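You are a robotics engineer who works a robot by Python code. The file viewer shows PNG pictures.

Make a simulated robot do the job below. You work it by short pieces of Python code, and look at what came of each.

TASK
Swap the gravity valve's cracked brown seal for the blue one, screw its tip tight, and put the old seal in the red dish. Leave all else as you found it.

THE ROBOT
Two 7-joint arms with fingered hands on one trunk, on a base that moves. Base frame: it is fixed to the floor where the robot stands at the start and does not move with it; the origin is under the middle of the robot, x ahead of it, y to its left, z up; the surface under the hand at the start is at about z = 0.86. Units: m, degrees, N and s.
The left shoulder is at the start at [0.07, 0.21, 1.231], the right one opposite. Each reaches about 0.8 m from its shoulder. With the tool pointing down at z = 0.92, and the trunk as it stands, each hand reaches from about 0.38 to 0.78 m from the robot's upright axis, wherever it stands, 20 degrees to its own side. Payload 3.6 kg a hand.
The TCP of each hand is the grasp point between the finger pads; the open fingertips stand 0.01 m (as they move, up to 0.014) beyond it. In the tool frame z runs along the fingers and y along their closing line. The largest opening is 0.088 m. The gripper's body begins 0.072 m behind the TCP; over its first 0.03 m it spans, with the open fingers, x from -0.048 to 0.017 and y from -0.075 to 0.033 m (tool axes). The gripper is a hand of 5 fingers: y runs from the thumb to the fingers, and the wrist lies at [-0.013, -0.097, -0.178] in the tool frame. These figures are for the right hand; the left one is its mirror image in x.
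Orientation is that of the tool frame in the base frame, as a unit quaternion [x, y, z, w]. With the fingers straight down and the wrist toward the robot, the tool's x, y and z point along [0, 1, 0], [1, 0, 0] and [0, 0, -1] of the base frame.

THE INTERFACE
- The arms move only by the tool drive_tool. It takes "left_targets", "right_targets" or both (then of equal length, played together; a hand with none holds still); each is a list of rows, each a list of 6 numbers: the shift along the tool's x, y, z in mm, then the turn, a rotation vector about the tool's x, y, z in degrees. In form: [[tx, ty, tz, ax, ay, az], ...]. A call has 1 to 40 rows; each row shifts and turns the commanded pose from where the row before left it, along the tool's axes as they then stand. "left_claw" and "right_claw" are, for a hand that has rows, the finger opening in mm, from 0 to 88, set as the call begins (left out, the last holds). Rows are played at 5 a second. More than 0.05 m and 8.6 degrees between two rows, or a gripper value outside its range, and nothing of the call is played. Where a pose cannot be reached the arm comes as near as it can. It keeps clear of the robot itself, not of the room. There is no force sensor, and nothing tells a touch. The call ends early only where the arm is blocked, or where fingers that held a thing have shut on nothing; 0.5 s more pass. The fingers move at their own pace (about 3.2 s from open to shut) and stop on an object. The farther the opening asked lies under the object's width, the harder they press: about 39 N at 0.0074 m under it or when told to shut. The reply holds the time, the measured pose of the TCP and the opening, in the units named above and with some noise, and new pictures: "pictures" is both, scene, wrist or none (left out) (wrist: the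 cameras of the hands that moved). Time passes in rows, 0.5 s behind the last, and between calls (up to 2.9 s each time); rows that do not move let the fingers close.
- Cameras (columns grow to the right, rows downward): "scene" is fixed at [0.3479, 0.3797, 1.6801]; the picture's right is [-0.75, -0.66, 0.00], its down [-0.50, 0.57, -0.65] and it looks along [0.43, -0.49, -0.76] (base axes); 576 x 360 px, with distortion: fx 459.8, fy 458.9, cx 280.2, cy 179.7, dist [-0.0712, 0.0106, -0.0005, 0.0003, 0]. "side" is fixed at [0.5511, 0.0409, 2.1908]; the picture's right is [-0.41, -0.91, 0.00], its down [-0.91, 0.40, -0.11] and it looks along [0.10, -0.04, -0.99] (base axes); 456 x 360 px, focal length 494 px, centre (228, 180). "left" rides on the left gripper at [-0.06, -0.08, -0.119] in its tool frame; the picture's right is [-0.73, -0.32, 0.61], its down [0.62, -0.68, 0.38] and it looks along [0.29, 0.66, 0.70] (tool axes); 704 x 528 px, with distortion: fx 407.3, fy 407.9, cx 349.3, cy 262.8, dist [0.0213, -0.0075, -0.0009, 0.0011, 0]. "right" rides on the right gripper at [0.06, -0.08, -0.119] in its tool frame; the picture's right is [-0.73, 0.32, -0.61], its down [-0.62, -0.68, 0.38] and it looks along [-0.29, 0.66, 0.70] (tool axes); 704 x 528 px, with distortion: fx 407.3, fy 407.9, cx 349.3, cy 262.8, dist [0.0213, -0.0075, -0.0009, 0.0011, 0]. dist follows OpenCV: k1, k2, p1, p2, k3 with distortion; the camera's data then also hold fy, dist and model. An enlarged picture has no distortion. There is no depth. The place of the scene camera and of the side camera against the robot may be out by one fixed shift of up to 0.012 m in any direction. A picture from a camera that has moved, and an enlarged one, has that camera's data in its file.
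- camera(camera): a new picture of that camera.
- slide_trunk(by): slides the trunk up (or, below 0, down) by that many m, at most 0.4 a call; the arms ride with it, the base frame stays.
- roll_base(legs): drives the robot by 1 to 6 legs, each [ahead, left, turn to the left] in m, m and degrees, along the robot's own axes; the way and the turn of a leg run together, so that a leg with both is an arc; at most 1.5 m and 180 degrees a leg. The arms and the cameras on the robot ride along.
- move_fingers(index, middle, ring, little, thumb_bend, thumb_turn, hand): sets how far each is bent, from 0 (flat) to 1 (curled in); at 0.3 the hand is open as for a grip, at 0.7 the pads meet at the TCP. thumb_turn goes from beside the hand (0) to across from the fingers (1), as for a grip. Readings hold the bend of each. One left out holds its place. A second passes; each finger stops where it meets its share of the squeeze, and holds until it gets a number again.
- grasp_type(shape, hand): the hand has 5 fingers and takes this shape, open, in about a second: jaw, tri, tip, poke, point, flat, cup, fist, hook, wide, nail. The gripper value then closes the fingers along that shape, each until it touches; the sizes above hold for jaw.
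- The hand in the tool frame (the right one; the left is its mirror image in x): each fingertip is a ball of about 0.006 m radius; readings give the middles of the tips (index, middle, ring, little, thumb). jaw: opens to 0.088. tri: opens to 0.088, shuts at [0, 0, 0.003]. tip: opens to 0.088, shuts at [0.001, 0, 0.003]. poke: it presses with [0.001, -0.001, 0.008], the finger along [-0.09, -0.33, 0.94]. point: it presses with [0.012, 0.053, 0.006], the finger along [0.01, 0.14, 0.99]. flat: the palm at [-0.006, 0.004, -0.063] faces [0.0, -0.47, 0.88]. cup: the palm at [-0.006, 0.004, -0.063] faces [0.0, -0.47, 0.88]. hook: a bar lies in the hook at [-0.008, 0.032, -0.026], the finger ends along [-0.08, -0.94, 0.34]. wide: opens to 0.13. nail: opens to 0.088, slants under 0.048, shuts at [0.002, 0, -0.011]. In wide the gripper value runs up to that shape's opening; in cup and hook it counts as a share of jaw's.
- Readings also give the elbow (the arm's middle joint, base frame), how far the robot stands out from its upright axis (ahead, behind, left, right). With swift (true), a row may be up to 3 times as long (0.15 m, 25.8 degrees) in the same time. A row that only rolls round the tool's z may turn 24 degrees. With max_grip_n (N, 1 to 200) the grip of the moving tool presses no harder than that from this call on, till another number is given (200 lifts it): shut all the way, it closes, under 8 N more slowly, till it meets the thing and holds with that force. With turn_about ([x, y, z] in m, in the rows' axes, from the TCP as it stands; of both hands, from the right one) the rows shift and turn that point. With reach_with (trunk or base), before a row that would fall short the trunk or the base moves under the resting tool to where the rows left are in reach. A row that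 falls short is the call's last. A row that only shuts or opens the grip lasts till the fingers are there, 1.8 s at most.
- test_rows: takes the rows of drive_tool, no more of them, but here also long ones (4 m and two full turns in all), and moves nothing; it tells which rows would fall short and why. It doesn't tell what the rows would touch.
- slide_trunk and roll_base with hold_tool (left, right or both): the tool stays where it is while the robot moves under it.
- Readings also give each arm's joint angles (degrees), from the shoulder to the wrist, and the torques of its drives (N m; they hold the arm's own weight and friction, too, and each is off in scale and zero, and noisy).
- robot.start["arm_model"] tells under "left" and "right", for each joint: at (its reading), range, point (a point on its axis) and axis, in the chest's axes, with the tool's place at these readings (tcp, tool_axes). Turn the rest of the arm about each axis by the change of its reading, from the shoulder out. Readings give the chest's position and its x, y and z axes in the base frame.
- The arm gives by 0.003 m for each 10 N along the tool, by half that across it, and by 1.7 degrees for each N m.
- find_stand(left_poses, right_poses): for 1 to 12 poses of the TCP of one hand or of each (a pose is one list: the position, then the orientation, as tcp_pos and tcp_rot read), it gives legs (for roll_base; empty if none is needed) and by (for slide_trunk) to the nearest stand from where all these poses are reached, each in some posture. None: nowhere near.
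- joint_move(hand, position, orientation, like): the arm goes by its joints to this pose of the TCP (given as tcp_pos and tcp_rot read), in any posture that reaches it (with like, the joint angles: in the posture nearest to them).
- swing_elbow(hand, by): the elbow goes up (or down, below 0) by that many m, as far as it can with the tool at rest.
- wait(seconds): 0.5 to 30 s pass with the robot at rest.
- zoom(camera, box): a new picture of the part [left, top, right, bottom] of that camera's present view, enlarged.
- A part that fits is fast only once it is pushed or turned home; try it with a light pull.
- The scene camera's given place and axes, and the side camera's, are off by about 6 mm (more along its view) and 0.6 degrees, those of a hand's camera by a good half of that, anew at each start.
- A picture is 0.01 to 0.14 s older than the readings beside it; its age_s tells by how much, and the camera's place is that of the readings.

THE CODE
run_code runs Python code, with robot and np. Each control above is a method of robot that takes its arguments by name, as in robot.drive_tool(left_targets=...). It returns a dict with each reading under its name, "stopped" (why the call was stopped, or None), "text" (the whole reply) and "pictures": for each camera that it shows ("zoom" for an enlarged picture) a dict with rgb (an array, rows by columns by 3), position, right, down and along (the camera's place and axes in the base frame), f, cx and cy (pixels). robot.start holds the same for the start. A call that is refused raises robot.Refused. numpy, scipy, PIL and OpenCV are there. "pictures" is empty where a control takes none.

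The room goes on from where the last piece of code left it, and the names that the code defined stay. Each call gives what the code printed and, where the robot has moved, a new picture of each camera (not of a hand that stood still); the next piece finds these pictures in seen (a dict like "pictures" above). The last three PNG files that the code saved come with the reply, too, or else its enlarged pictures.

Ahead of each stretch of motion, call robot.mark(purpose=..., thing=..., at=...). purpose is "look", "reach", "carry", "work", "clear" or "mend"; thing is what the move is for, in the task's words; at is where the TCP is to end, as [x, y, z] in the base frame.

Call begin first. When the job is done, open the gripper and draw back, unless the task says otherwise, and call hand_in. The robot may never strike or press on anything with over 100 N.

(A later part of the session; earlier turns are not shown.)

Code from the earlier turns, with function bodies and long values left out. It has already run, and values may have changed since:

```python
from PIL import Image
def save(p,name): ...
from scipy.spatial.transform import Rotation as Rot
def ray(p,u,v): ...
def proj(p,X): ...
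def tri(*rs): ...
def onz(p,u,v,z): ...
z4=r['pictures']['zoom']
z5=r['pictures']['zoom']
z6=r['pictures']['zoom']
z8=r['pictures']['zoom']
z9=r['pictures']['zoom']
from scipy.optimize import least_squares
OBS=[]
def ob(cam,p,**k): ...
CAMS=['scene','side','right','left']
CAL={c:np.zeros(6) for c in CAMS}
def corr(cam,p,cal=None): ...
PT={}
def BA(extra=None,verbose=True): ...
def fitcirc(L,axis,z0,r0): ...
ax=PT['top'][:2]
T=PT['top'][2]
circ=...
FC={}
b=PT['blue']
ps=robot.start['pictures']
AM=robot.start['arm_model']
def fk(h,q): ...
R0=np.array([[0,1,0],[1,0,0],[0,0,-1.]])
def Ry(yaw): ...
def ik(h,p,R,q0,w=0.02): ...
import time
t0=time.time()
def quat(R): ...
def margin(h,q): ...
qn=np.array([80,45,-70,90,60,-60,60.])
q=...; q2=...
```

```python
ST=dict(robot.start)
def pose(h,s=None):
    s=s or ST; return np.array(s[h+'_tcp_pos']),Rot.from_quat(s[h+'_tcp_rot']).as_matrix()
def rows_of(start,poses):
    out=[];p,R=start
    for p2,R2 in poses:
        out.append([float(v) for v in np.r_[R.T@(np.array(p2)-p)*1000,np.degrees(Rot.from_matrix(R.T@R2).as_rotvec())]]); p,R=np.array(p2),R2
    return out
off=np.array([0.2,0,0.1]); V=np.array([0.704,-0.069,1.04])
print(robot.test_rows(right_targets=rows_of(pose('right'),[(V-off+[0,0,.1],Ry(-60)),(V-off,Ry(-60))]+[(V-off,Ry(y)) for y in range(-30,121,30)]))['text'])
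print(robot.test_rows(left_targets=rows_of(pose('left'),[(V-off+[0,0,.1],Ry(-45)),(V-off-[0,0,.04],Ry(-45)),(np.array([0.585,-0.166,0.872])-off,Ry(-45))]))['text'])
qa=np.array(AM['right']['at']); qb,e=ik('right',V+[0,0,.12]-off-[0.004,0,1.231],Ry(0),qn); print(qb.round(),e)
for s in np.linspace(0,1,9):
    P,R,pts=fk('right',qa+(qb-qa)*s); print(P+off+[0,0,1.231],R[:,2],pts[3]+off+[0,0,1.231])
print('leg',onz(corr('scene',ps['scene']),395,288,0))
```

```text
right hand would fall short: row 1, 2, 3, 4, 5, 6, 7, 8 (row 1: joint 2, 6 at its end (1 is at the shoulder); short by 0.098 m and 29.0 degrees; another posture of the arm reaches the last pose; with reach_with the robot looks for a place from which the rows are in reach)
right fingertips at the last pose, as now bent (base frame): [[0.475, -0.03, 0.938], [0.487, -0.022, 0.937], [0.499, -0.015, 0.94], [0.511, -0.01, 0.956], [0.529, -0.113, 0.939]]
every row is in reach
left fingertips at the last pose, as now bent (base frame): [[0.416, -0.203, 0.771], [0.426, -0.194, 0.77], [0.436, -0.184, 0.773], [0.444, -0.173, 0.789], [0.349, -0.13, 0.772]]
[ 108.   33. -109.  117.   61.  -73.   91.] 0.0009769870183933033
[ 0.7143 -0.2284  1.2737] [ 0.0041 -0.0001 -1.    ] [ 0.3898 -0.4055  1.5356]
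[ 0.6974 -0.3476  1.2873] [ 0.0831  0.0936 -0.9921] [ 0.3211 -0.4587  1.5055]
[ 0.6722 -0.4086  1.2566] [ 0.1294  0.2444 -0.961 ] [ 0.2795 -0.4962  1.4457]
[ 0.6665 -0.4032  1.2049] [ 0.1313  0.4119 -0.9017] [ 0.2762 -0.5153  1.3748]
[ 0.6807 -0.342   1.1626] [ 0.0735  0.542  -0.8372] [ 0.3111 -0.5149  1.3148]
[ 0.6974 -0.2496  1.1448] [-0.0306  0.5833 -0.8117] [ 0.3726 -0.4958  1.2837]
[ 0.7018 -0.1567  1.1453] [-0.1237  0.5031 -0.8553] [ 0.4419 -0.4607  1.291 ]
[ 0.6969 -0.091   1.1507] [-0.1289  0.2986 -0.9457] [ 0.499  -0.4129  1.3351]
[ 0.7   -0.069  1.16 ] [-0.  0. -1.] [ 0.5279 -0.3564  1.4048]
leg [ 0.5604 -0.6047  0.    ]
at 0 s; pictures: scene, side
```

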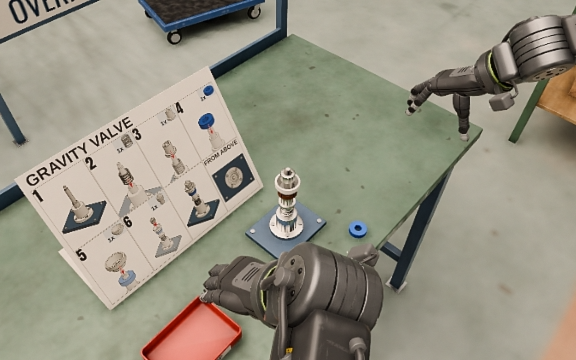

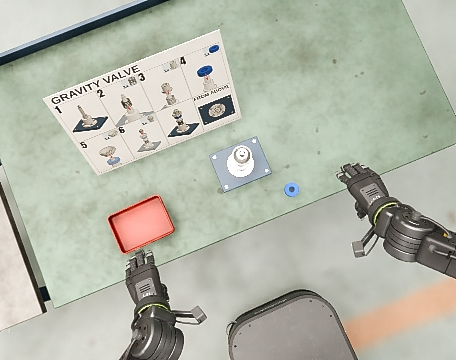

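```python
def upd(r):
    global ST
    ST=dict(ST); ST.update({k:v for k,v in r.items()})
    if r.get('stopped'): print('STOPPED',r['stopped'])
    return r
def zoomat(cam,X,half,name=None):
    p=robot.camera(camera=cam)['pictures'][cam]; q=corr(cam,p); u,v=proj(q,X)[0]
    H,W=p['rgb'].shape[:2]; hw=half*W/H
    box=[int(max(0,u-hw)),int(max(0,v-half)),int(min(W,u+hw)),int(min(H,v+half))]
    z=robot.zoom(camera=cam,box=box)['pictures']['zoom']
    if name: save(z,name)
    return z
robot.mark(purpose='reach',thing="gravity valve's tip",at=[0.72,-0.228,1.27])
r=upd(robot.roll_base(legs=[[0.2,0,0]]))
print(r['text'])
zr1=zoomat('right',[0.66,-0.09,0.88],130,'a.png')
r=upd(robot.slide_trunk(by=0.1)); print(r['text'])
```

```text
time: 2.2
left_tcp_pos: [0.7318, 0.2045, 1.1603]
left_tcp_rot: [0.707, 0.707, -0.002, -0.002]
left_opening: 0.0877
left_shape: jaw
left_bend: [0.3, 0.3, 0.3, 0.3, 0.3, 0.97]
left_fingertips: [[-0.0048, 0.0493, 0.002], [0.0095, 0.0501, 0.003], [0.0232, 0.0498, -0.0006], [0.0357, 0.0479, -0.0158], [-0.0002, -0.0502, 0.0017]]
left_joint angles: [104.0, 55.6, -86.6, 113.4, 71.8, -81.0, 58.8]
left_joint torques: [11.17, -0.57, 6.63, -0.48, -0.47, 0.14, 0.1]
left_elbow: [0.4597, 0.4476, 1.281]
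right_tcp_pos: [0.7198, -0.2289, 1.1695]
right_tcp_rot: [0.707, 0.707, -0.001, -0.001]
right_opening: 0.0879
right_shape: jaw
right_bend: [0.3, 0.3, 0.3, 0.3, 0.3, 0.97]
right_fingertips: [[0.0049, 0.0493, 0.0025], [-0.0095, 0.0503, 0.0025], [-0.0229, 0.0502, 0.0], [-0.0352, 0.0478, -0.0158], [-0.0005, -0.05, 0.0007]]
right_joint angles: [-25.2, 138.0, 29.3, 114.7, 94.5, -45.0, 59.6]
right_joint torques: [9.53, 4.43, 4.19, -2.9, -0.4, 0.28, 0.08]
right_elbow: [0.3932, -0.4068, 1.4356]
trunk travel left (down, up): [-0.767, 0.173]
robot x, y, heading: [0.2014, 0.0028, -0.3]
stands out: [0.596, 0.267, 0.513, 0.483]
chest position: [0.2035, 0.001, 1.2315]
chest axes: [[1.0, 0.0, -0.004], [0.0, 1.0, -0.0001], [0.004, 0.0001, 1.0]]
time: 4.1
left_tcp_pos: [0.7296, 0.2045, 1.2605]
left_tcp_rot: [0.707, 0.707, -0.001, -0.001]
left_opening: 0.0877
left_shape: jaw
left_bend: [0.3, 0.3, 0.3, 0.3, 0.3, 0.97]
left_fingertips: [[-0.0048, 0.0493, 0.002], [0.0095, 0.0501, 0.003], [0.0232, 0.0498, -0.0006], [0.0357, 0.0479, -0.0158], [-0.0002, -0.0502, 0.0017]]
left_joint angles: [103.8, 55.7, -86.3, 113.5, 71.7, -81.1, 58.9]
left_joint torques: [10.87, -1.19, 6.57, -0.58, -0.45, 0.17, 0.07]
left_elbow: [0.4597, 0.4465, 1.3809]
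right_tcp_pos: [0.7189, -0.2285, 1.2702]
right_tcp_rot: [0.707, 0.707, -0.001, -0.001]
right_opening: 0.0879
right_shape: jaw
right_bend: [0.3, 0.3, 0.3, 0.3, 0.3, 0.97]
right_fingertips: [[0.0049, 0.0493, 0.0025], [-0.0095, 0.0503, 0.0025], [-0.0229, 0.0502, 0.0], [-0.0352, 0.0478, -0.0158], [-0.0005, -0.05, 0.0007]]
right_joint angles: [-25.3, 138.0, 29.3, 114.8, 94.4, -45.0, 59.8]
right_joint torques: [9.43, 4.51, 4.68, -2.78, -0.27, 0.21, 0.03]
right_elbow: [0.395, -0.4037, 1.5365]
trunk travel left (down, up): [-0.867, 0.073]
robot x, y, heading: [0.2013, 0.0028, -0.3]
stands out: [0.595, 0.267, 0.513, 0.483]
chest position: [0.2018, 0.0005, 1.3312]
chest axes: [[1.0, 0.0, -0.0029], [0.0, 1.0, -0.0001], [0.0029, 0.0001, 1.0]]
at 4 s; pictures: scene, right, left, side, a.png
```

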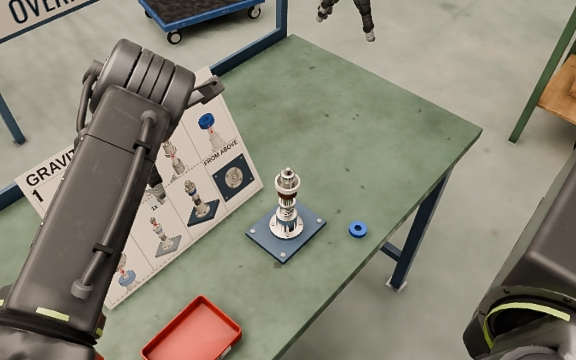

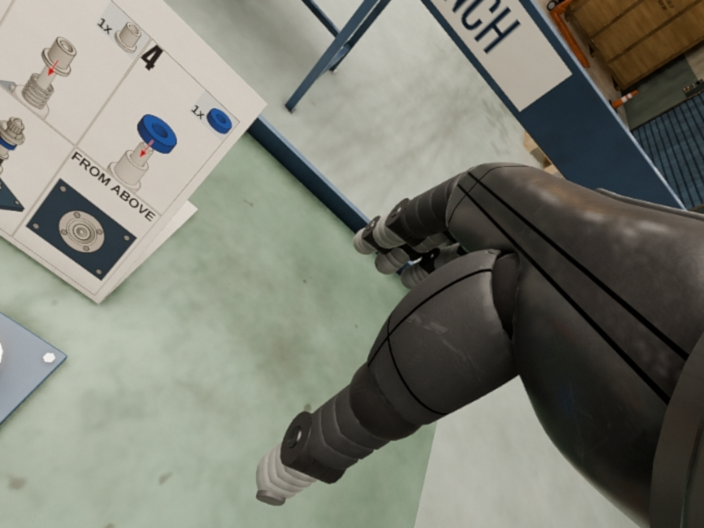

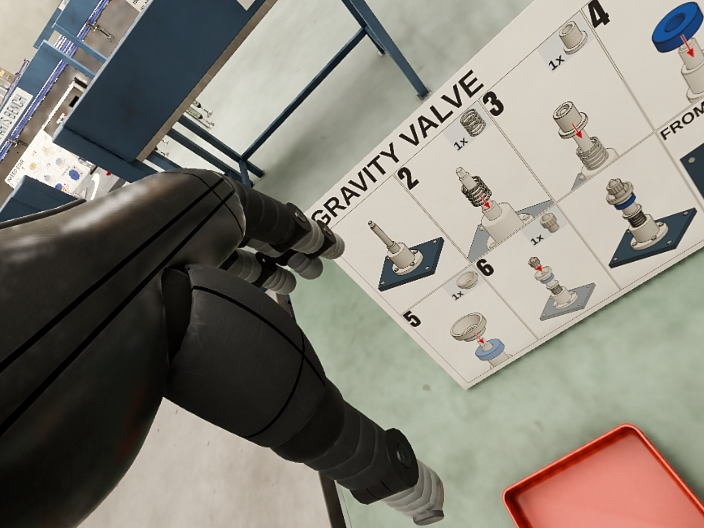

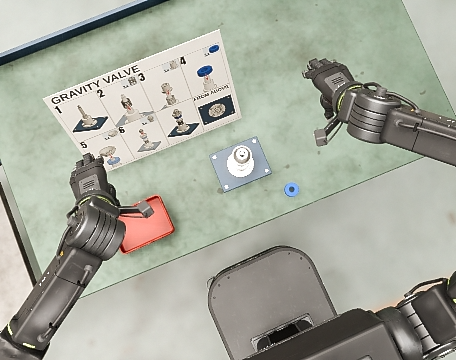

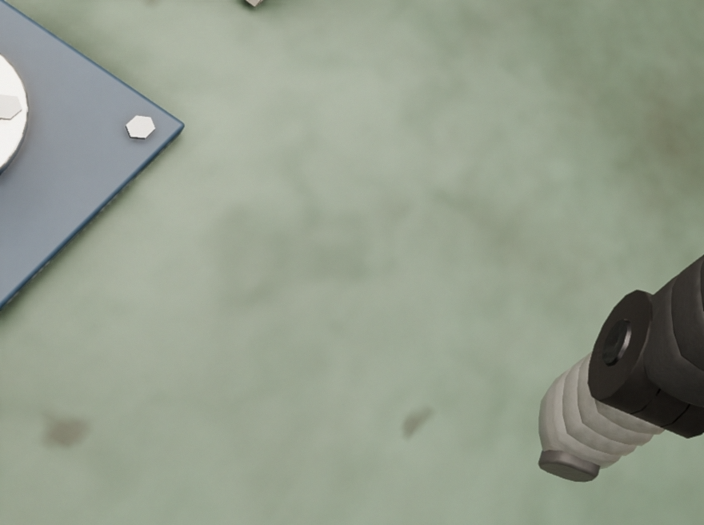

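```python
ob('right',zr1,B=(140.5,126),spot1=(65,431))
for i in range(4):
    r=robot.camera(camera='right'); print(r.get('time'),r.get('right_tcp_pos'),r.get('right_tcp_rot'),r['pictures']['right']['position'],r['pictures']['right']['along'])
def chest(P): return np.array(P)-np.array(ST['chest position'])
tgt=[0.704,-0.069,1.15]
qb,e=ik('right',chest(tgt),Ry(0),np.array([100,25,-108,115,58,-74,90.])); print(qb.round(),e)
robot.mark(purpose='reach',thing="gravity valve's tip",at=[0.704,-0.069,1.04])
r=upd(robot.joint_move(hand='right',position=tgt,orientation=quat(Ry(0)),like=[float(v) for v in qb]))
r=upd(robot.grasp_type(shape='tri',hand='right')); print(r['text'])
zr2=zoomat('right',PT['top'],60,'a.png')
zr2b=zoomat('right',[0.704,-0.069,0.88],130,'b.png')
print(robot.test_rows(right_targets=rows_of(pose('right'),[(V+[0,0,.04],Ry(-60)),(V,Ry(-60))]+[(V,Ry(y)) for y in range(-30,151,30)]))['text'])
```

```text
None None None [ 0.6405 -0.1675  1.3891] [ 0.655  -0.289  -0.6982]
None None None [ 0.6405 -0.1675  1.3891] [ 0.655  -0.289  -0.6982]
None None None [ 0.6405 -0.1675  1.3891] [ 0.655  -0.289  -0.6982]
None None None [ 0.6405 -0.1675  1.3891] [ 0.655  -0.289  -0.6982]
[ 110.   32. -113.  117.   61.  -69.   93.] 0.0002392479070210005
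time: 9.4
left_tcp_pos: [0.7285, 0.205, 1.2594]
left_tcp_rot: [0.707, 0.707, 0.0, -0.001]
left_opening: 0.0877
left_shape: jaw
left_bend: [0.3, 0.3, 0.3, 0.3, 0.3, 0.97]
left_fingertips: [[-0.0048, 0.0493, 0.002], [0.0095, 0.0501, 0.003], [0.0232, 0.0498, -0.0006], [0.0357, 0.0479, -0.0158], [-0.0002, -0.0502, 0.0017]]
left_joint angles: [104.0, 55.7, -86.3, 113.5, 71.8, -81.2, 58.8]
left_joint torques: [10.5, -1.04, 6.29, -0.56, -0.58, 0.2, 0.03]
left_elbow: [0.4608, 0.4487, 1.3783]
right_tcp_pos: [0.7049, -0.0684, 1.1508]
right_tcp_rot: [0.707, 0.708, 0.0, 0.0]
right_opening: 0.0865
right_shape: tri
right_bend: [0.31, 0.3, 0.93, 0.92, 0.3, 0.97]
right_fingertips: [[0.0071, 0.0486, 0.0021], [-0.0074, 0.0507, 0.0033], [-0.0218, -0.0059, -0.0433], [-0.0316, -0.0069, -0.0469], [-0.0005, -0.05, 0.0007]]
right_joint angles: [111.3, 32.0, -114.0, 117.8, 61.3, -69.2, 94.0]
right_joint torques: [11.75, -0.09, 5.35, -1.16, -0.51, 0.05, 0.04]
right_elbow: [0.5292, -0.35, 1.417]
trunk travel left (down, up): [-0.867, 0.073]
robot x, y, heading: [0.2013, 0.0028, -0.3]
stands out: [0.595, 0.267, 0.514, 0.42]
chest position: [0.2019, 0.0018, 1.3296]
chest axes: [[1.0, 0.0, -0.0029], [0.0, 1.0, -0.0005], [0.0029, 0.0005, 1.0]]
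every row is in reach
right fingertips at the last pose, as now bent (base frame): [[0.657, -0.051, 1.037], [0.663, -0.038, 1.036], [0.719, -0.054, 1.083], [0.726, -0.047, 1.086], [0.746, -0.095, 1.038]]
at 9 s; pictures: scene, right, side, a.png, b.png
```

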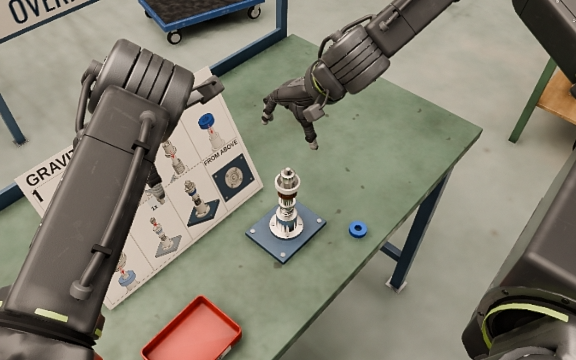

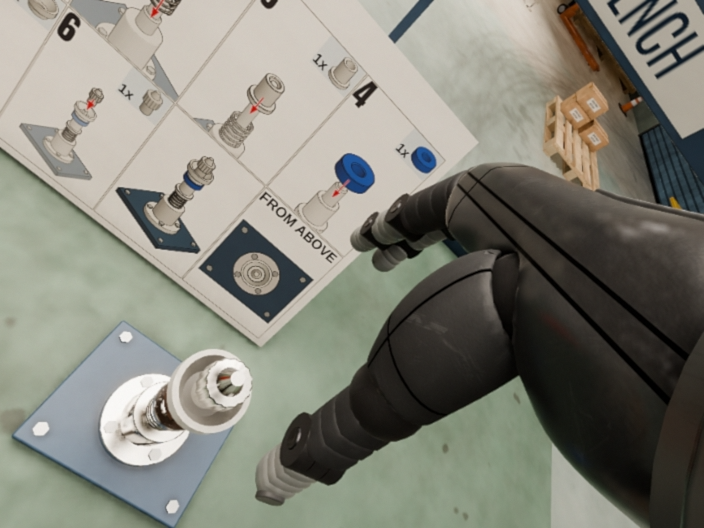

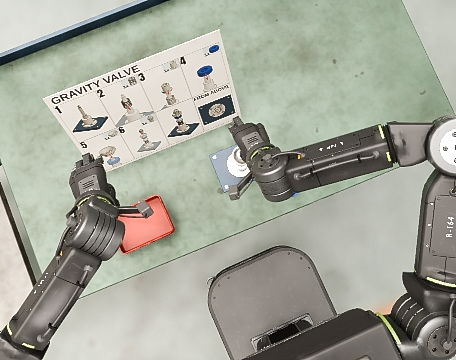

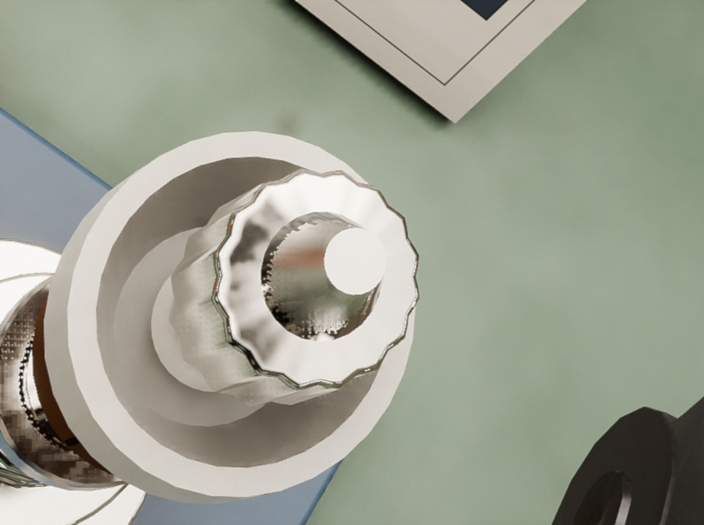

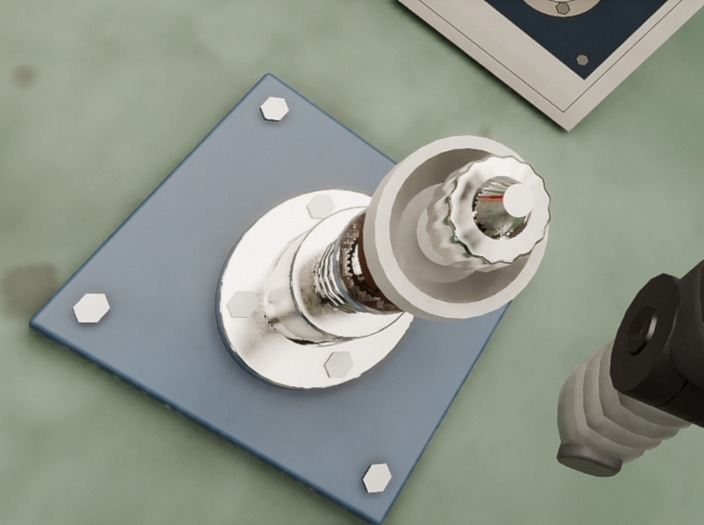

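```python
ob('right',zr2,top=(355.5,260.5),card=(455,122))
ob('right',zr2b,A=(274.5,107.5),D=(92,307.5),C=(377.5,478),spot3=(24,75))
EX=lambda P:[(P['spot1'][2]-0.86)/0.003]
BA(EX)
CMD={'right':(np.array(tgt),Ry(0)),'left':(np.array([0.729,0.2047,1.26]),Ry(0))}
from scipy.spatial.transform import Slerp
def path(start,wps,step=0.03,ang=8.0,roll=20):
    out=[];p,R=start
    for w in wps:
        p2,R2=np.array(w[0],float),w[1]; st=w[2] if len(w)>2 else step
        rv=Rot.from_matrix(R.T@R2).as_rotvec(); d=np.linalg.norm(p2-p); a=np.degrees(np.linalg.norm(rv))
        pure=d<1e-9 and np.linalg.norm(rv[:2])<1e-7
        n=max(1,int(np.ceil(d/st-1e-6)),int(np.ceil(a/(roll if pure else ang)-1e-6)))
        for i in range(1,n+1): out.append((p+(p2-p)*i/n,R@Rot.from_rotvec(rv*i/n).as_matrix()))
        p,R=p2,R2
    return out
def yaw_of(R): return float(np.degrees(np.arctan2(R[1,1],R[0,1])))
def show(h):
    p,R=pose(h); c=CMD[h]
    print(h,'t',ST['time'],'pos',p,'yaw %.1f'%yaw_of(R),'err mm',((p-c[0])*1000).round(1),'rot err',np.degrees(Rot.from_matrix(R@c[1].T).as_rotvec()).round(2),'open',ST[h+'_opening'])
    print('   q',ST[h+'_joint angles'],'tau',ST[h+'_joint torques'],'chest z',ST['chest position'][2]); t=ST[h+'_fingertips']; print('   tips',t[0],t[1],t[4])
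def go(h,wps,claw=None,grip=None,pre=0,post=0,quiet=False,other=None,**k):
    P=[CMD[h]]*pre+path(CMD[h],wps,**k); P+=[P[-1] if P else CMD[h]]*post
    a={}; o='left' if h=='right' else 'right'
    if other:
        Q=path(CMD[o],other,**k); n=max(len(P),len(Q)); P+=[P[-1]]*(n-len(P)); Q+=[Q[-1]]*(n-len(Q))
        a[o+'_targets']=np.round(rows_of(CMD[o],Q),5).tolist()
    a[h+'_targets']=np.round(rows_of(CMD[h],P),5).tolist()
    if claw is not None: a[h+'_claw']=claw
    if grip is not None: a['max_grip_n']=grip
    r=upd(robot.drive_tool(**a)); CMD[h]=P[-1]
    if other: CMD[o]=Q[-1]
    extra=[l for l in r['text'].split('\n') if not l.startswith(('time','left_','right_','trunk travel','robot x','stands out','chest'))]
    if extra: print(extra)
    if not quiet: show(h)
    return r
ax=PT['top'][:2]
r=go('right',[([*ax,1.085],Ry(-60))],claw=50)
zr3=zoomat('right',PT['top'],60,'a.png')
zr3b=zoomat('right',[0.704,-0.069,0.88],130,'b.png')
```

```text
cost 10.776063487996183 61
scene [ 3.1387 -2.3437  2.3077] [0.3375 0.6518 0.0872] sd [3.6848 4.0295 4.4447]
side [ 2.8841  0.9657 -1.3965] [0.1401 0.0826 0.2424] sd [4.1074 4.2283 4.4752]
right [ 0.3337  1.6841 -0.6365] [-0.0893  0.1137 -0.0746] sd [1.6017 1.6493 2.1059]
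left [-1.4789  0.184   3.8828] [-0.1549 -0.3519  0.0559] sd [1.7505 1.6956 2.2407]
A [ 0.7494 -0.0131  0.8776] [1.9857 1.8136 1.9467]
B [ 0.7461 -0.1289  0.8776] [1.9868 1.824  1.947 ]
C [ 0.6595 -0.126   0.8776] [1.9767 1.8552 1.9457]
D [ 0.6636 -0.0102  0.8776] [1.9348 1.7969 1.9455]
blue [ 0.5856 -0.1662  0.8757] [2.0494 1.8833 2.4848]
card [ 0.8203 -0.1264  0.8669] [2.3628 2.0531 2.8826]
card2 [0.8355 0.2937 0.8663] [4.2184 2.8206 5.6569]
spot1 [ 0.6489 -0.1836  0.8611] [2.11   1.9961 2.0928]
spot2 [ 0.6135 -0.103   0.8611] [2.3236 2.1434 2.1055]
spot3 [0.7168 0.0602 0.8611] [2.1422 1.8921 2.1035]
spot4 [0.7619 0.2425 0.8611] [2.7055 2.3106 2.1056]
top [ 0.7047 -0.0694  1.0561] [1.9244 1.7571 1.8396]
('scene', 'card', array([ 1.4389, -1.6576]))
('scene', 'spot1', array([-1.3735,  0.0019]))
('right', 'card', array([-0.8019,  0.0986]))
('side', 'spot1', array([-0.7755, -1.0736]))
('left', 'card', array([0.7778, 0.5859]))
('right', 'B', array([-0.6329,  0.5192]))
["right joints allow a turn about the tool's z of: [40.0, -100.0]"]
right t 11.7 pos [ 0.7051 -0.0681  1.084 ] yaw -60.3 err mm [ 0.4  1.3 -1. ] rot err [-0.33 -0.09 -0.34] open 0.0497
   q [114.5, 3.6, -132.3, 97.5, 89.8, -79.5, 146.6] tau [12.4, 1.17, 3.74, -1.97, -0.32, -0.38, 0.11] chest z 1.3308
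   tips [0.0068, 0.0303, 0.0029] [-0.0073, 0.0314, 0.0025] [0.0, -0.0321, 0.0023]
at 12 s; pictures: scene, right, side, a.png, b.png
```

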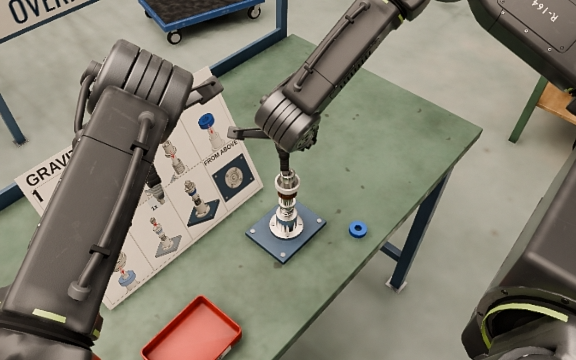

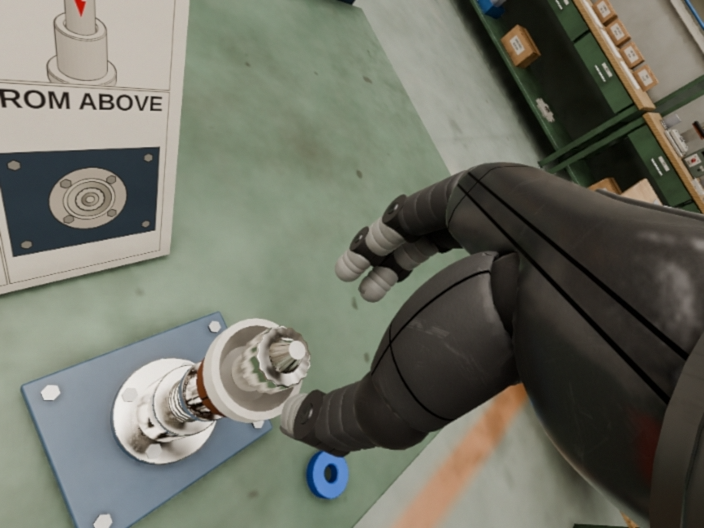

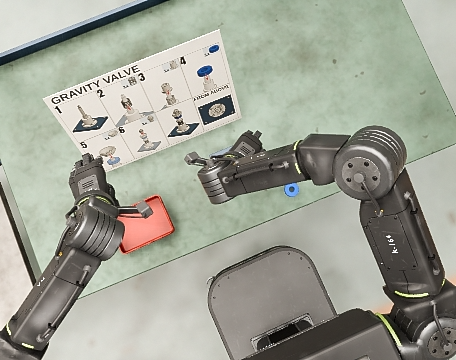

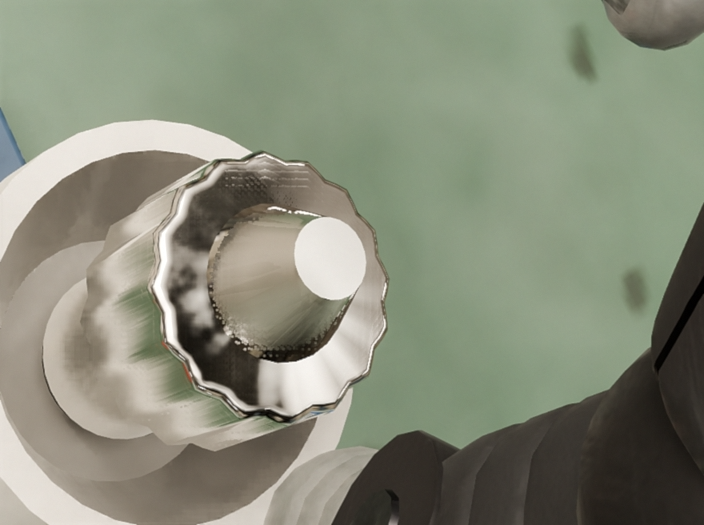

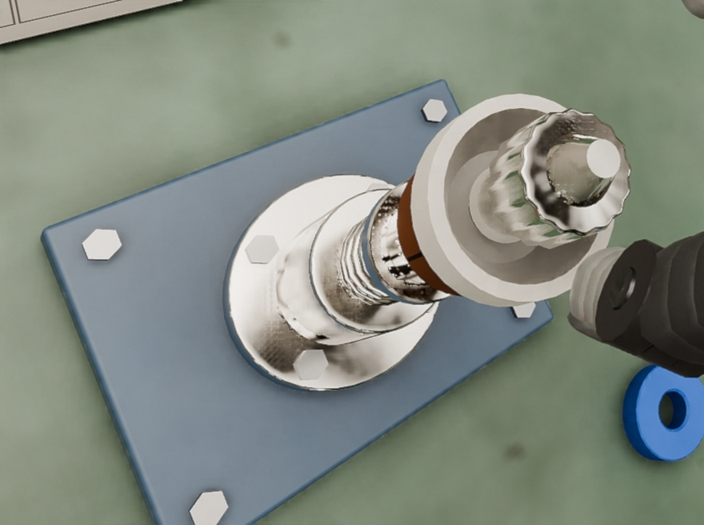

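```python
ob('right',zr3,top=(330.5,258))
ob('right',zr3b,A=(102,244),D=(209.5,507.5),B=(434.5,110),blue=(673,409.5),spot2=(514,452))
def BA(extra=None,verbose=True):
    names=sorted({o[2] for o in OBS if sum(1 for q in OBS if q[2]==o[2])>1})
    shots=sorted({tuple(o[1]['position']) for o in OBS if o[0] in('left','right')})
    x0=[CAL[c] for c in CAMS]+[PT[n] if n in PT else tri(*[ray(o[1],*o[3]) for o in OBS if o[2]==n])[0] for n in names]+[np.zeros(6*len(shots))]
    x0=np.concatenate(x0); k0=24+3*len(names)
    def f(x,det=False):
        cal={c:x[6*i:6*i+6] for i,c in enumerate(CAMS)}; P={n:x[24+3*i:27+3*i] for i,n in enumerate(names)}
        N={s:x[k0+6*i:k0+6*i+6] for i,s in enumerate(shots)}
        res=[];D=[];cache={}
        for cam,p,n,uv in OBS:
            if n not in P: continue
            if id(p) not in cache: cache[id(p)]=corr(cam,p,cal[cam]+N.get(tuple(p['position']),0))
            q=cache[id(p)]; dist=(P[n]-q['position'])@q['along']
            e=(proj(q,P[n])[0]-uv)/p['f']*dist
            s=np.hypot(dist/p['f'],0.001 if n.startswith(('spot','card')) else 0.0001)
            res+=list(e/s); D.append((cam,n,e*1000))
        for c in CAMS:
            sp,sr=((0.007,0.007,0.01),0.5) if c in('scene','side') else ((0.002,0.002,0.003),0.3)
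            res+=list(cal[c][:3]/sp)+list(cal[c][3:]/np.radians(sr))
        for s in shots: res+=list(N[s][:3]/0.0005)+list(N[s][3:]/np.radians(0.08))
        zs_=[P[n][2] for n in 'ABCD']; res+=list((np.array(zs_)-np.mean(zs_))/0.0001)
        for t in ('top','stud'):
            if t in P: res+=list((np.mean([P[n][:2] for n in 'ABCD'],0)-P[t][:2])/0.0002)
        sp=[P[n][2] for n in names if n.startswith('spot')]; res+=list((np.array(sp)-np.mean(sp))/0.0002)
        if extra: res+=list(extra(P))
        return (cal,P,D,N) if det else np.array(res)
    s=least_squares(f,x0,x_scale=0.001,max_nfev=8); cal,P,D,N=f(s.x,True); CAL.update(cal); PT.update(P); SHOT.update(N)
    cov=np.linalg.inv(s.jac.T@s.jac); sd=np.sqrt(np.diag(cov))
    print('cost',s.cost,len(s.fun)-len(x0))
    for i,c in enumerate(CAMS): print(c,cal[c][:3]*1000,np.degrees(cal[c][3:]),'sd',sd[6*i:6*i+3]*1000)
    for i,n in enumerate(names):
        if n in('A','top','blue','spot1','stud'): print(n,P[n],sd[24+3*i:27+3*i]*1000)
    if verbose:
        for d in D:
            if np.linalg.norm(d[2])>0.8 and not d[1].startswith(('spot','card')): print(d)
SHOT={}
def cs(cam,p): return corr(cam,p,CAL[cam]+SHOT.get(tuple(p['position']),0))
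BA(EX)
```

```text
cost 10.15250585155739 73
scene [ 1.8943 -1.9422  0.5873] [0.3734 0.6151 0.1735] sd [3.1195 3.454  4.2059]
side [ 2.8581 -0.2664 -3.1763] [0.1433 0.0344 0.1454] sd [3.6735 3.7966 4.3137]
right [0.9868 1.3356 0.0227] [ 0.0472  0.0649 -0.1347] sd [1.1644 0.9812 1.4526]
left [-1.3828 -0.1506  4.6204] [-0.2147 -0.432   0.0086] sd [1.6946 1.5935 1.9408]
A [ 0.7516 -0.0124  0.8758] [0.8232 0.7931 1.9082]
blue [ 0.5878 -0.1666  0.8726] [0.9376 0.8668 1.9924]
spot1 [ 0.65   -0.1837  0.8605] [1.0059 0.9834 1.9486]
top [ 0.7066 -0.0691  1.0552] [0.7409 0.7085 1.6948]
at 12 s; pictures: none, as the robot has not moved
```

```python
ax=np.array([0.7064,-0.0695])
robot.mark(purpose='reach',thing="gravity valve's tip",at=[*ax,1.039])
r=go('right',[([*ax,1.039],Ry(-60),0.012)],claw=38)
r=go('right',[],claw=0,post=2)
zg=zoomat('right',[*ax,1.04],75,'a.png')
zgs=zoomat('scene',[*ax,1.02],32,'b.png')
```

```text
["right joints allow a turn about the tool's z of: [40.0, -110.0]"]
right t 12.9 pos [ 0.7075 -0.0689  1.0398] yaw -60.1 err mm [1.1 0.6 0.8] rot err [-0.36  0.02 -0.09] open 0.0376
   q [108.5, 1.9, -134.5, 94.5, 85.9, -77.5, 149.0] tau [12.61, 0.94, 3.45, -1.25, -0.39, -0.25, 0.1] chest z 1.3308
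   tips [0.0067, 0.0249, 0.0026] [-0.0068, 0.0244, 0.0031] [0.0007, -0.0248, 0.003]
["right joints allow a turn about the tool's z of: [40.0, -110.0]"]
right t 14.7 pos [ 0.7037 -0.0687  1.0399] yaw -60.2 err mm [-2.7  0.8  0.9] rot err [-0.5  0.1 -0.2] open 0.0146
   q [108.3, 1.8, -134.6, 94.4, 86.0, -77.6, 149.0] tau [13.76, 1.26, 3.87, -3.44, -1.34, 0.14, 0.2] chest z 1.3306
   tips [0.0093, 0.0159, 0.0033] [-0.0088, 0.0142, 0.0033] [0.0034, -0.0147, 0.0016]
at 15 s; pictures: scene, right, side, a.png, b.png
```

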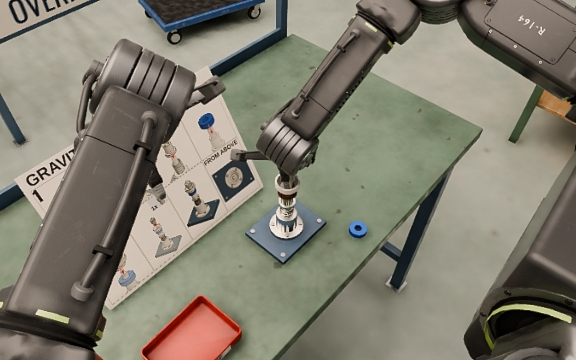

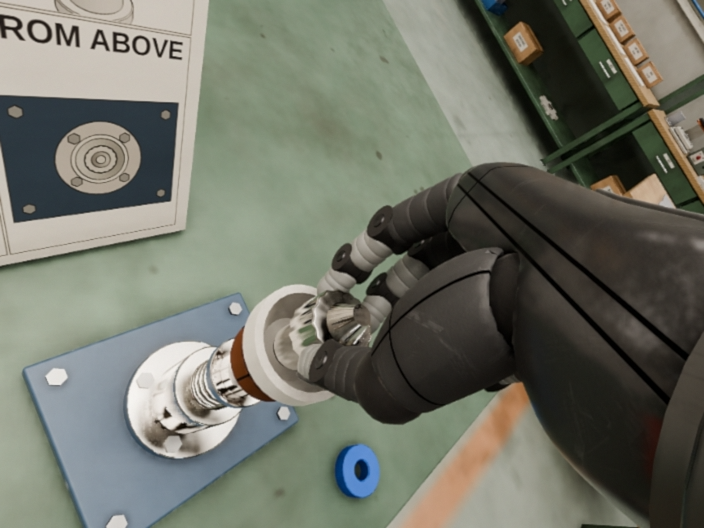

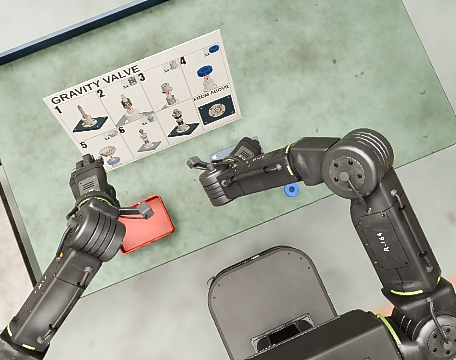

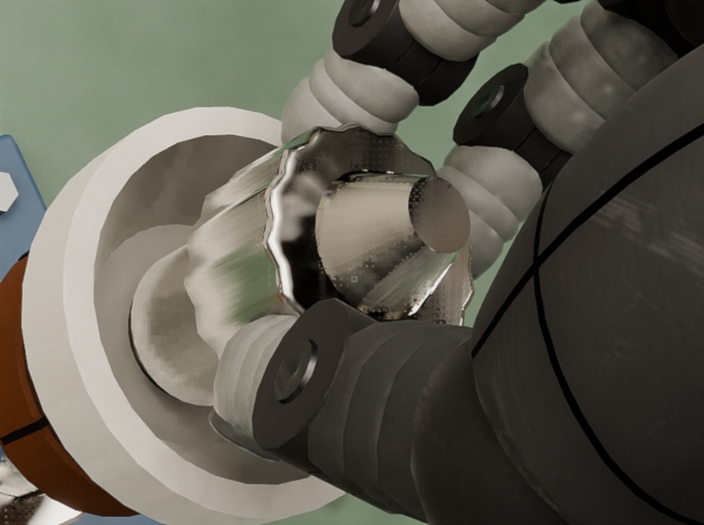

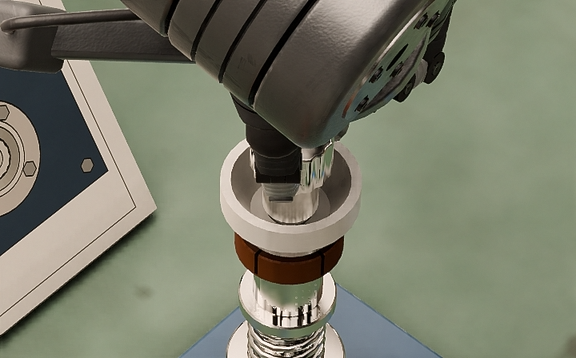

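```python
def intool(h,z,s=None):
    # camera in tool frame (noise-free: nominal mount + calibration)
    p,R=pose(h,s); q=dict(z)
    sg=1 if h=='right' else -1
    q['position']=np.array([0.06*sg,-0.08,-0.119]); 
    for k in('right','down','along'): q[k]=MOUNT[h][k]
    q['position']=MOUNT[h]['position']
    return corr(h,q)
MOUNT={}
for h in('left','right'):
    p,R=pose(h,robot.start); z=robot.start['pictures'][h]
    MOUNT[h]={k:R.T@z[k] for k in('right','down','along')}; MOUNT[h]['position']=R.T@(z['position']-p); print(h,MOUNT[h])
p,R=pose('right'); print(R.T@(zg['position']-p),R.T@zg['along'])
X=onz(corr('right',zg),440,215,PT['top'][2]); print('top by cam',X,'in tool',R.T@(X-p),'PT in tool',R.T@(PT['top']-p))
def circ3(t):
    t=np.array([t[0],t[1],t[4]])[:,:2]; A=2*(t[1:]-t[0]); b=(t[1:]**2).sum(1)-(t[0]**2).sum(); c=np.linalg.solve(A,b); return c*1000,np.linalg.norm(t[0]-c)*1000
print(circ3(ST['right_fingertips']),ST['right_bend'])
def jac(h,q):
    q=np.array(q,float);P,R,_=fk(h,q);J=np.zeros((6,7))
    for i in range(7):
        d=q.copy();d[i]+=0.01;P2,R2,_=fk(h,d);J[:3,i]=(P2-P)/np.radians(.01);J[3:,i]=Rot.from_matrix(R2@R.T).as_rotvec()/np.radians(.01)
    return J
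J=jac('right',ST['right_joint angles']); dt=np.array(ST['right_joint torques'])-[12.61,0.94,3.45,-1.25,-0.39,-0.25,0.1]
W=1/np.array([.3,.3,.3,.2,.08,.06,.04])
print('force by hand',np.linalg.lstsq(J[:3].T*W[:,None],dt*W,rcond=None)[0])
```

```text
left {'right': array([-0.7254, -0.3221,  0.6084]), 'down': array([ 0.6242, -0.6802,  0.3842]), 'along': array([0.2901, 0.6585, 0.6944]), 'position': array([-0.0585, -0.0812, -0.12  ])}
right {'right': array([-0.7252,  0.3225, -0.6082]), 'down': array([-0.624 , -0.6812,  0.383 ]), 'along': array([-0.2907,  0.6573,  0.6953]), 'position': array([ 0.0612, -0.08  , -0.1195])}
[ 0.0601 -0.0795 -0.1184] [-0.2887  0.657   0.6962]
top by cam [ 0.7074 -0.0693  1.0552] in tool [ 0.0028  0.0024 -0.0153] PT in tool [ 0.0023  0.0019 -0.0153]
(array([1.5197, 1.5313]), np.float64(16.339877142039068)) [0.6, 0.63, 1.0, 1.0, 0.61, 0.99]
force by hand [ 5.67    1.3899 -0.809 ]
at 15 s; pictures: none, as the robot has not moved
```

```python
ax=np.array([0.7066,-0.0693]); GO=np.array([0.0025,0.002,0])
def at(yaw,z,off=None,axis=None):
    off=GO if off is None else off; a=ax if axis is None else axis
    return (np.array([*a,z])-Ry(yaw)@off,Ry(yaw))
def arc(y0,y1,z0,z1,d=8.0):
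    n=int(np.ceil(abs(y1-y0)/d)); return [at(y0+(y1-y0)*i/n,z0+(z1-z0)*i/n) for i in range(1,n+1)]
robot.mark(purpose='work',thing="gravity valve's tip (unscrew)",at=[*ax,1.040])
r=go('right',arc(-60,20,1.039,1.0397))
print(circ3(ST['right_fingertips']))
BOXR=[215,255,415,405]
def zb(cam,box,name=None):
    z=robot.zoom(camera=cam,box=box)['pictures']['zoom']
    if name: save(z,name)
    return z
zg1=zoomat('right',[*ax,1.04],75,'a.png')
zs1=zb('scene',[255,160,320,220],'b.png')
```

```text
["right joints allow a turn about the tool's z of: [120.0, -30.0]"]
right t 17.4 pos [ 0.7054 -0.0676  1.0405] yaw 20.4 err mm [-0.2  4.7  0.8] rot err [ 0.28 -0.2   0.36] open 0.0123
   q [102.2, 32.4, -126.5, 114.0, 42.1, -46.8, 87.4] tau [14.31, 4.89, 2.65, -3.21, -0.51, -2.0, -0.3] chest z 1.3315
   tips [0.0092, 0.0099, 0.0023] [-0.0076, 0.0168, 0.0033] [-0.0137, -0.0113, -0.0016]
(array([-4.1345,  1.3356]), np.float64(15.847947942964142))
at 17 s; pictures: scene, right, side, a.png, b.png
```

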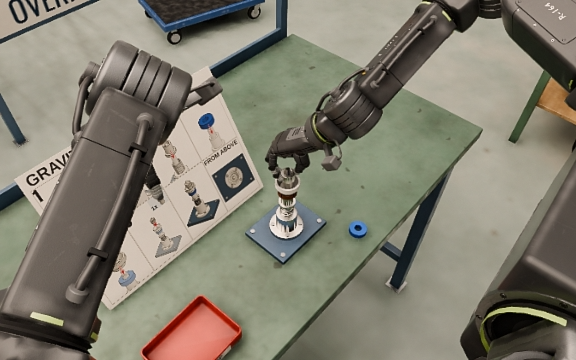

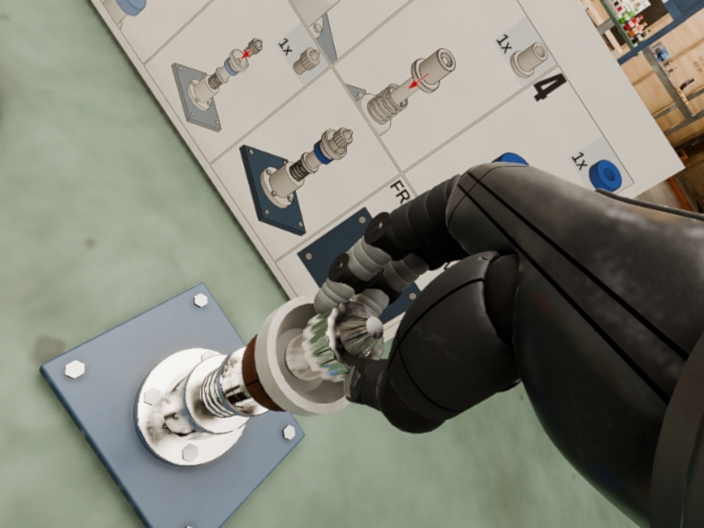

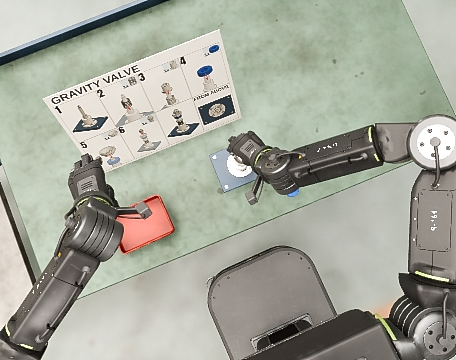

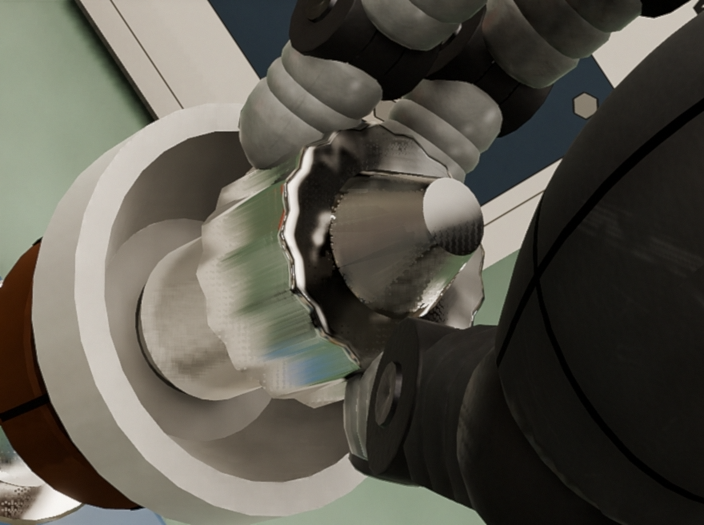

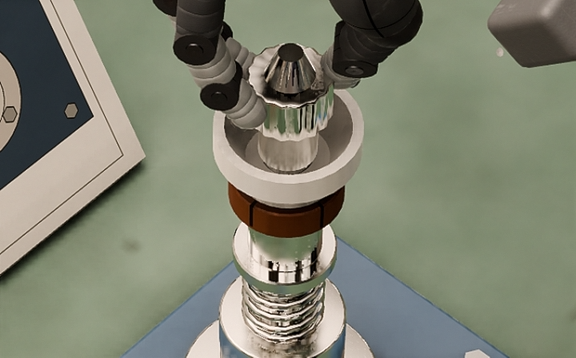

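```python
def crop(z,box,s=4): return np.array(Image.fromarray(z['rgb'].astype(np.uint8)).crop(box).resize(((box[2]-box[0])*s,(box[3]-box[1])*s),Image.BICUBIC))
Image.fromarray(np.hstack([crop(z6,(230,30,350,190)),crop(zs1,(230,30,350,190))])).save('a.png')
print(ST['right_bend'])
zsd=zb('side',[215,130,275,180],'b.png')
p,R=pose('right'); X=onz(corr('right',zg1),453.5,216,PT['top'][2]); print(X,R.T@(X-p))
```

```text
[0.67, 0.61, 1.0, 1.0, 0.61, 1.0]
[ 0.7083 -0.0694  1.0552] [-0.0026  0.0021 -0.0147]
at 17 s; pictures: a.png, b.png
```

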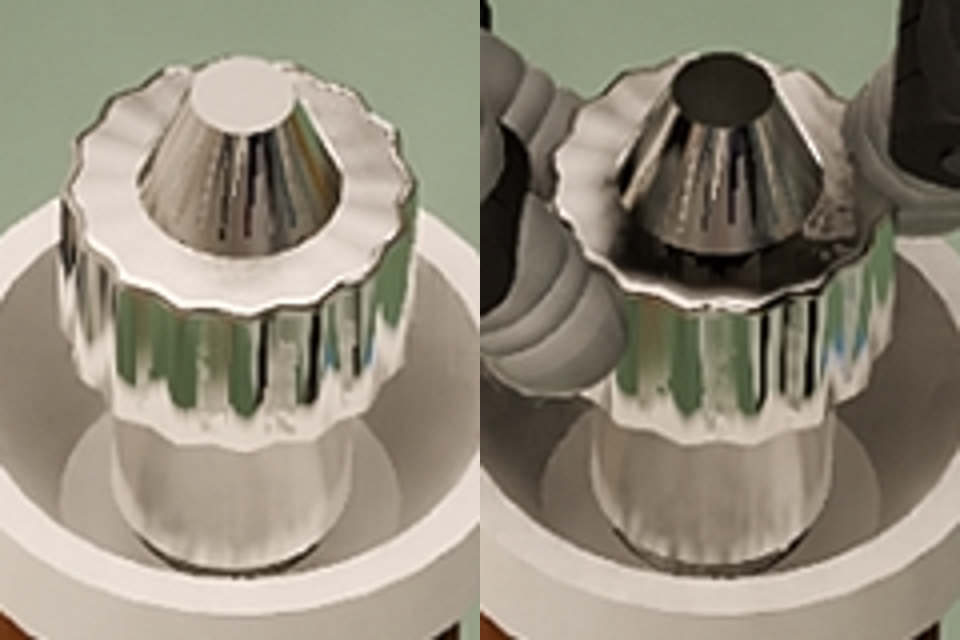

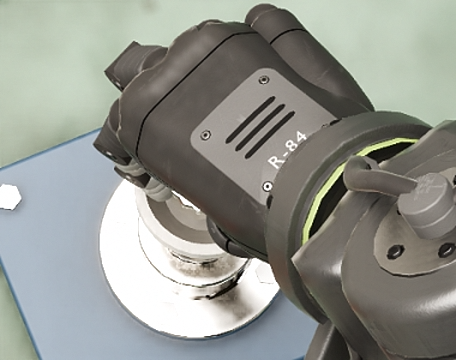

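```python
GO=np.array([0.0,0.0015,0]); ax=np.array([0.7068,-0.0696])
r=go('right',[at(20,1.0397),at(20,1.0397)]+arc(20,76,1.0397,1.040),claw=0,grip=12)
print(circ3(ST['right_fingertips']),ST['right_bend'])
zg2=zoomat('right',[*ax,1.04],75,'a.png')
zs2=zb('scene',[255,160,320,220],'b.png')
```

```text
["right joints allow a turn about the tool's z of: [10.0, -70.0]"]
right t 19.9 pos [ 0.709  -0.0725  1.0422] yaw 76.1 err mm [ 2.6 -1.4  2.2] rot err [-0.01 -0.11  0.11] open 0.0193
   q [94.2, 38.2, -116.1, 96.9, 110.8, -32.1, -32.2] tau [9.67, -0.12, 3.92, 1.78, 0.55, -0.61, 0.16] chest z 1.3309
   tips [0.0064, 0.0175, 0.0026] [-0.0065, 0.015, 0.0026] [0.0009, -0.0171, 0.002]
(array([3.0417, 0.2967]), np.float64(17.52803028522513)) [0.6, 0.62, 1.0, 1.0, 0.61, 1.0]
at 20 s; pictures: scene, right, side, a.png, b.png
```

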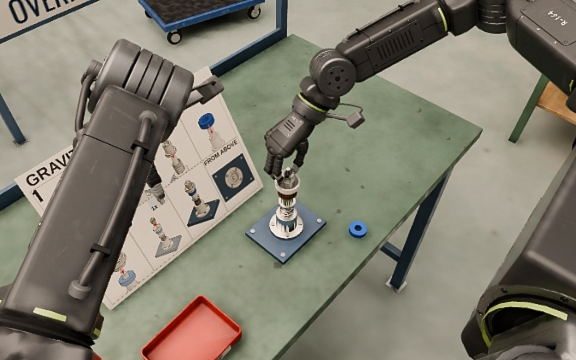

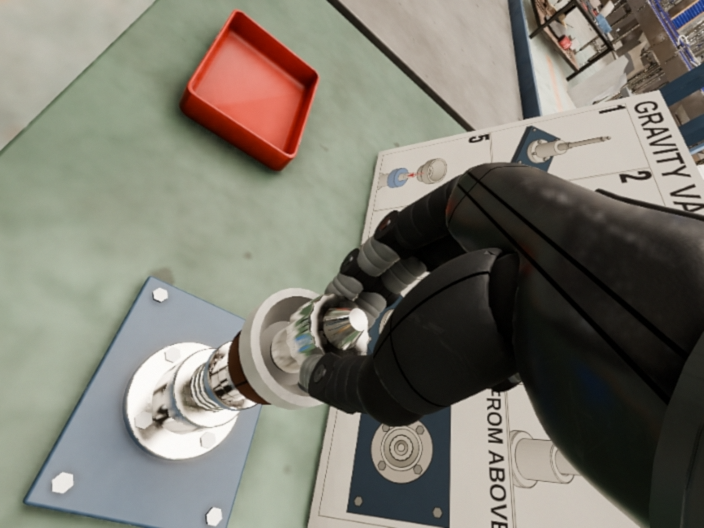

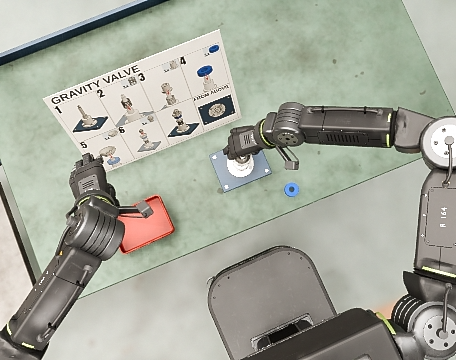

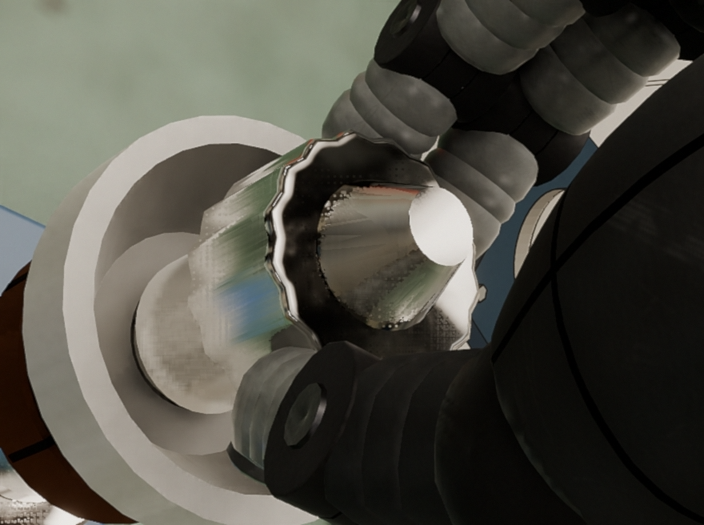

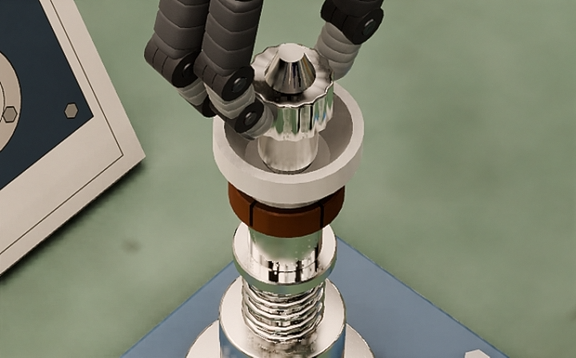

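```python
p,R=pose('right'); X=onz(corr('right',zg2),441.5,227,PT['top'][2]+0.0007); print(X,R.T@(X-p))
zr4=zoomat('right',[0.704,-0.069,0.88],130,'c.png')
GO=np.array([0.0015,0.001,0]); ax=np.array([0.7068,-0.0698])
r=go('right',arc(76,140,1.040,1.0405))
print(circ3(ST['right_fingertips']),ST['right_bend'])
zg3=zoomat('right',[*ax,1.04],75,'a.png')
zs3=zb('scene',[255,160,320,220],'b.png')
zr5=zoomat('right',[0.704,-0.069,0.88],130)
```

```text
[ 0.7062 -0.0704  1.0559] [ 0.0032  0.0014 -0.0137]
["right joints allow a turn about the tool's z of: [70.0, -10.0]"]
right t 22.1 pos [ 0.7093 -0.0695  1.042 ] yaw 140.1 err mm [ 0.8 -0.2  1.5] rot err [0.21 0.1  0.05] open 0.0177
   q [85.6, 20.9, -104.6, 64.0, 130.9, -80.9, -105.6] tau [13.75, 0.7, 3.41, -0.26, -0.1, -0.48, 0.09] chest z 1.3322
   tips [0.0087, 0.0157, 0.0041] [-0.0057, 0.0147, 0.0035] [-0.0014, -0.0166, 0.0031]
(array([ 2.5632, -0.1102]), np.float64(16.959410600594627)) [0.6, 0.62, 1.0, 1.0, 0.62, 1.0]
at 22 s; pictures: scene, right, side, c.png, a.png, b.png
```

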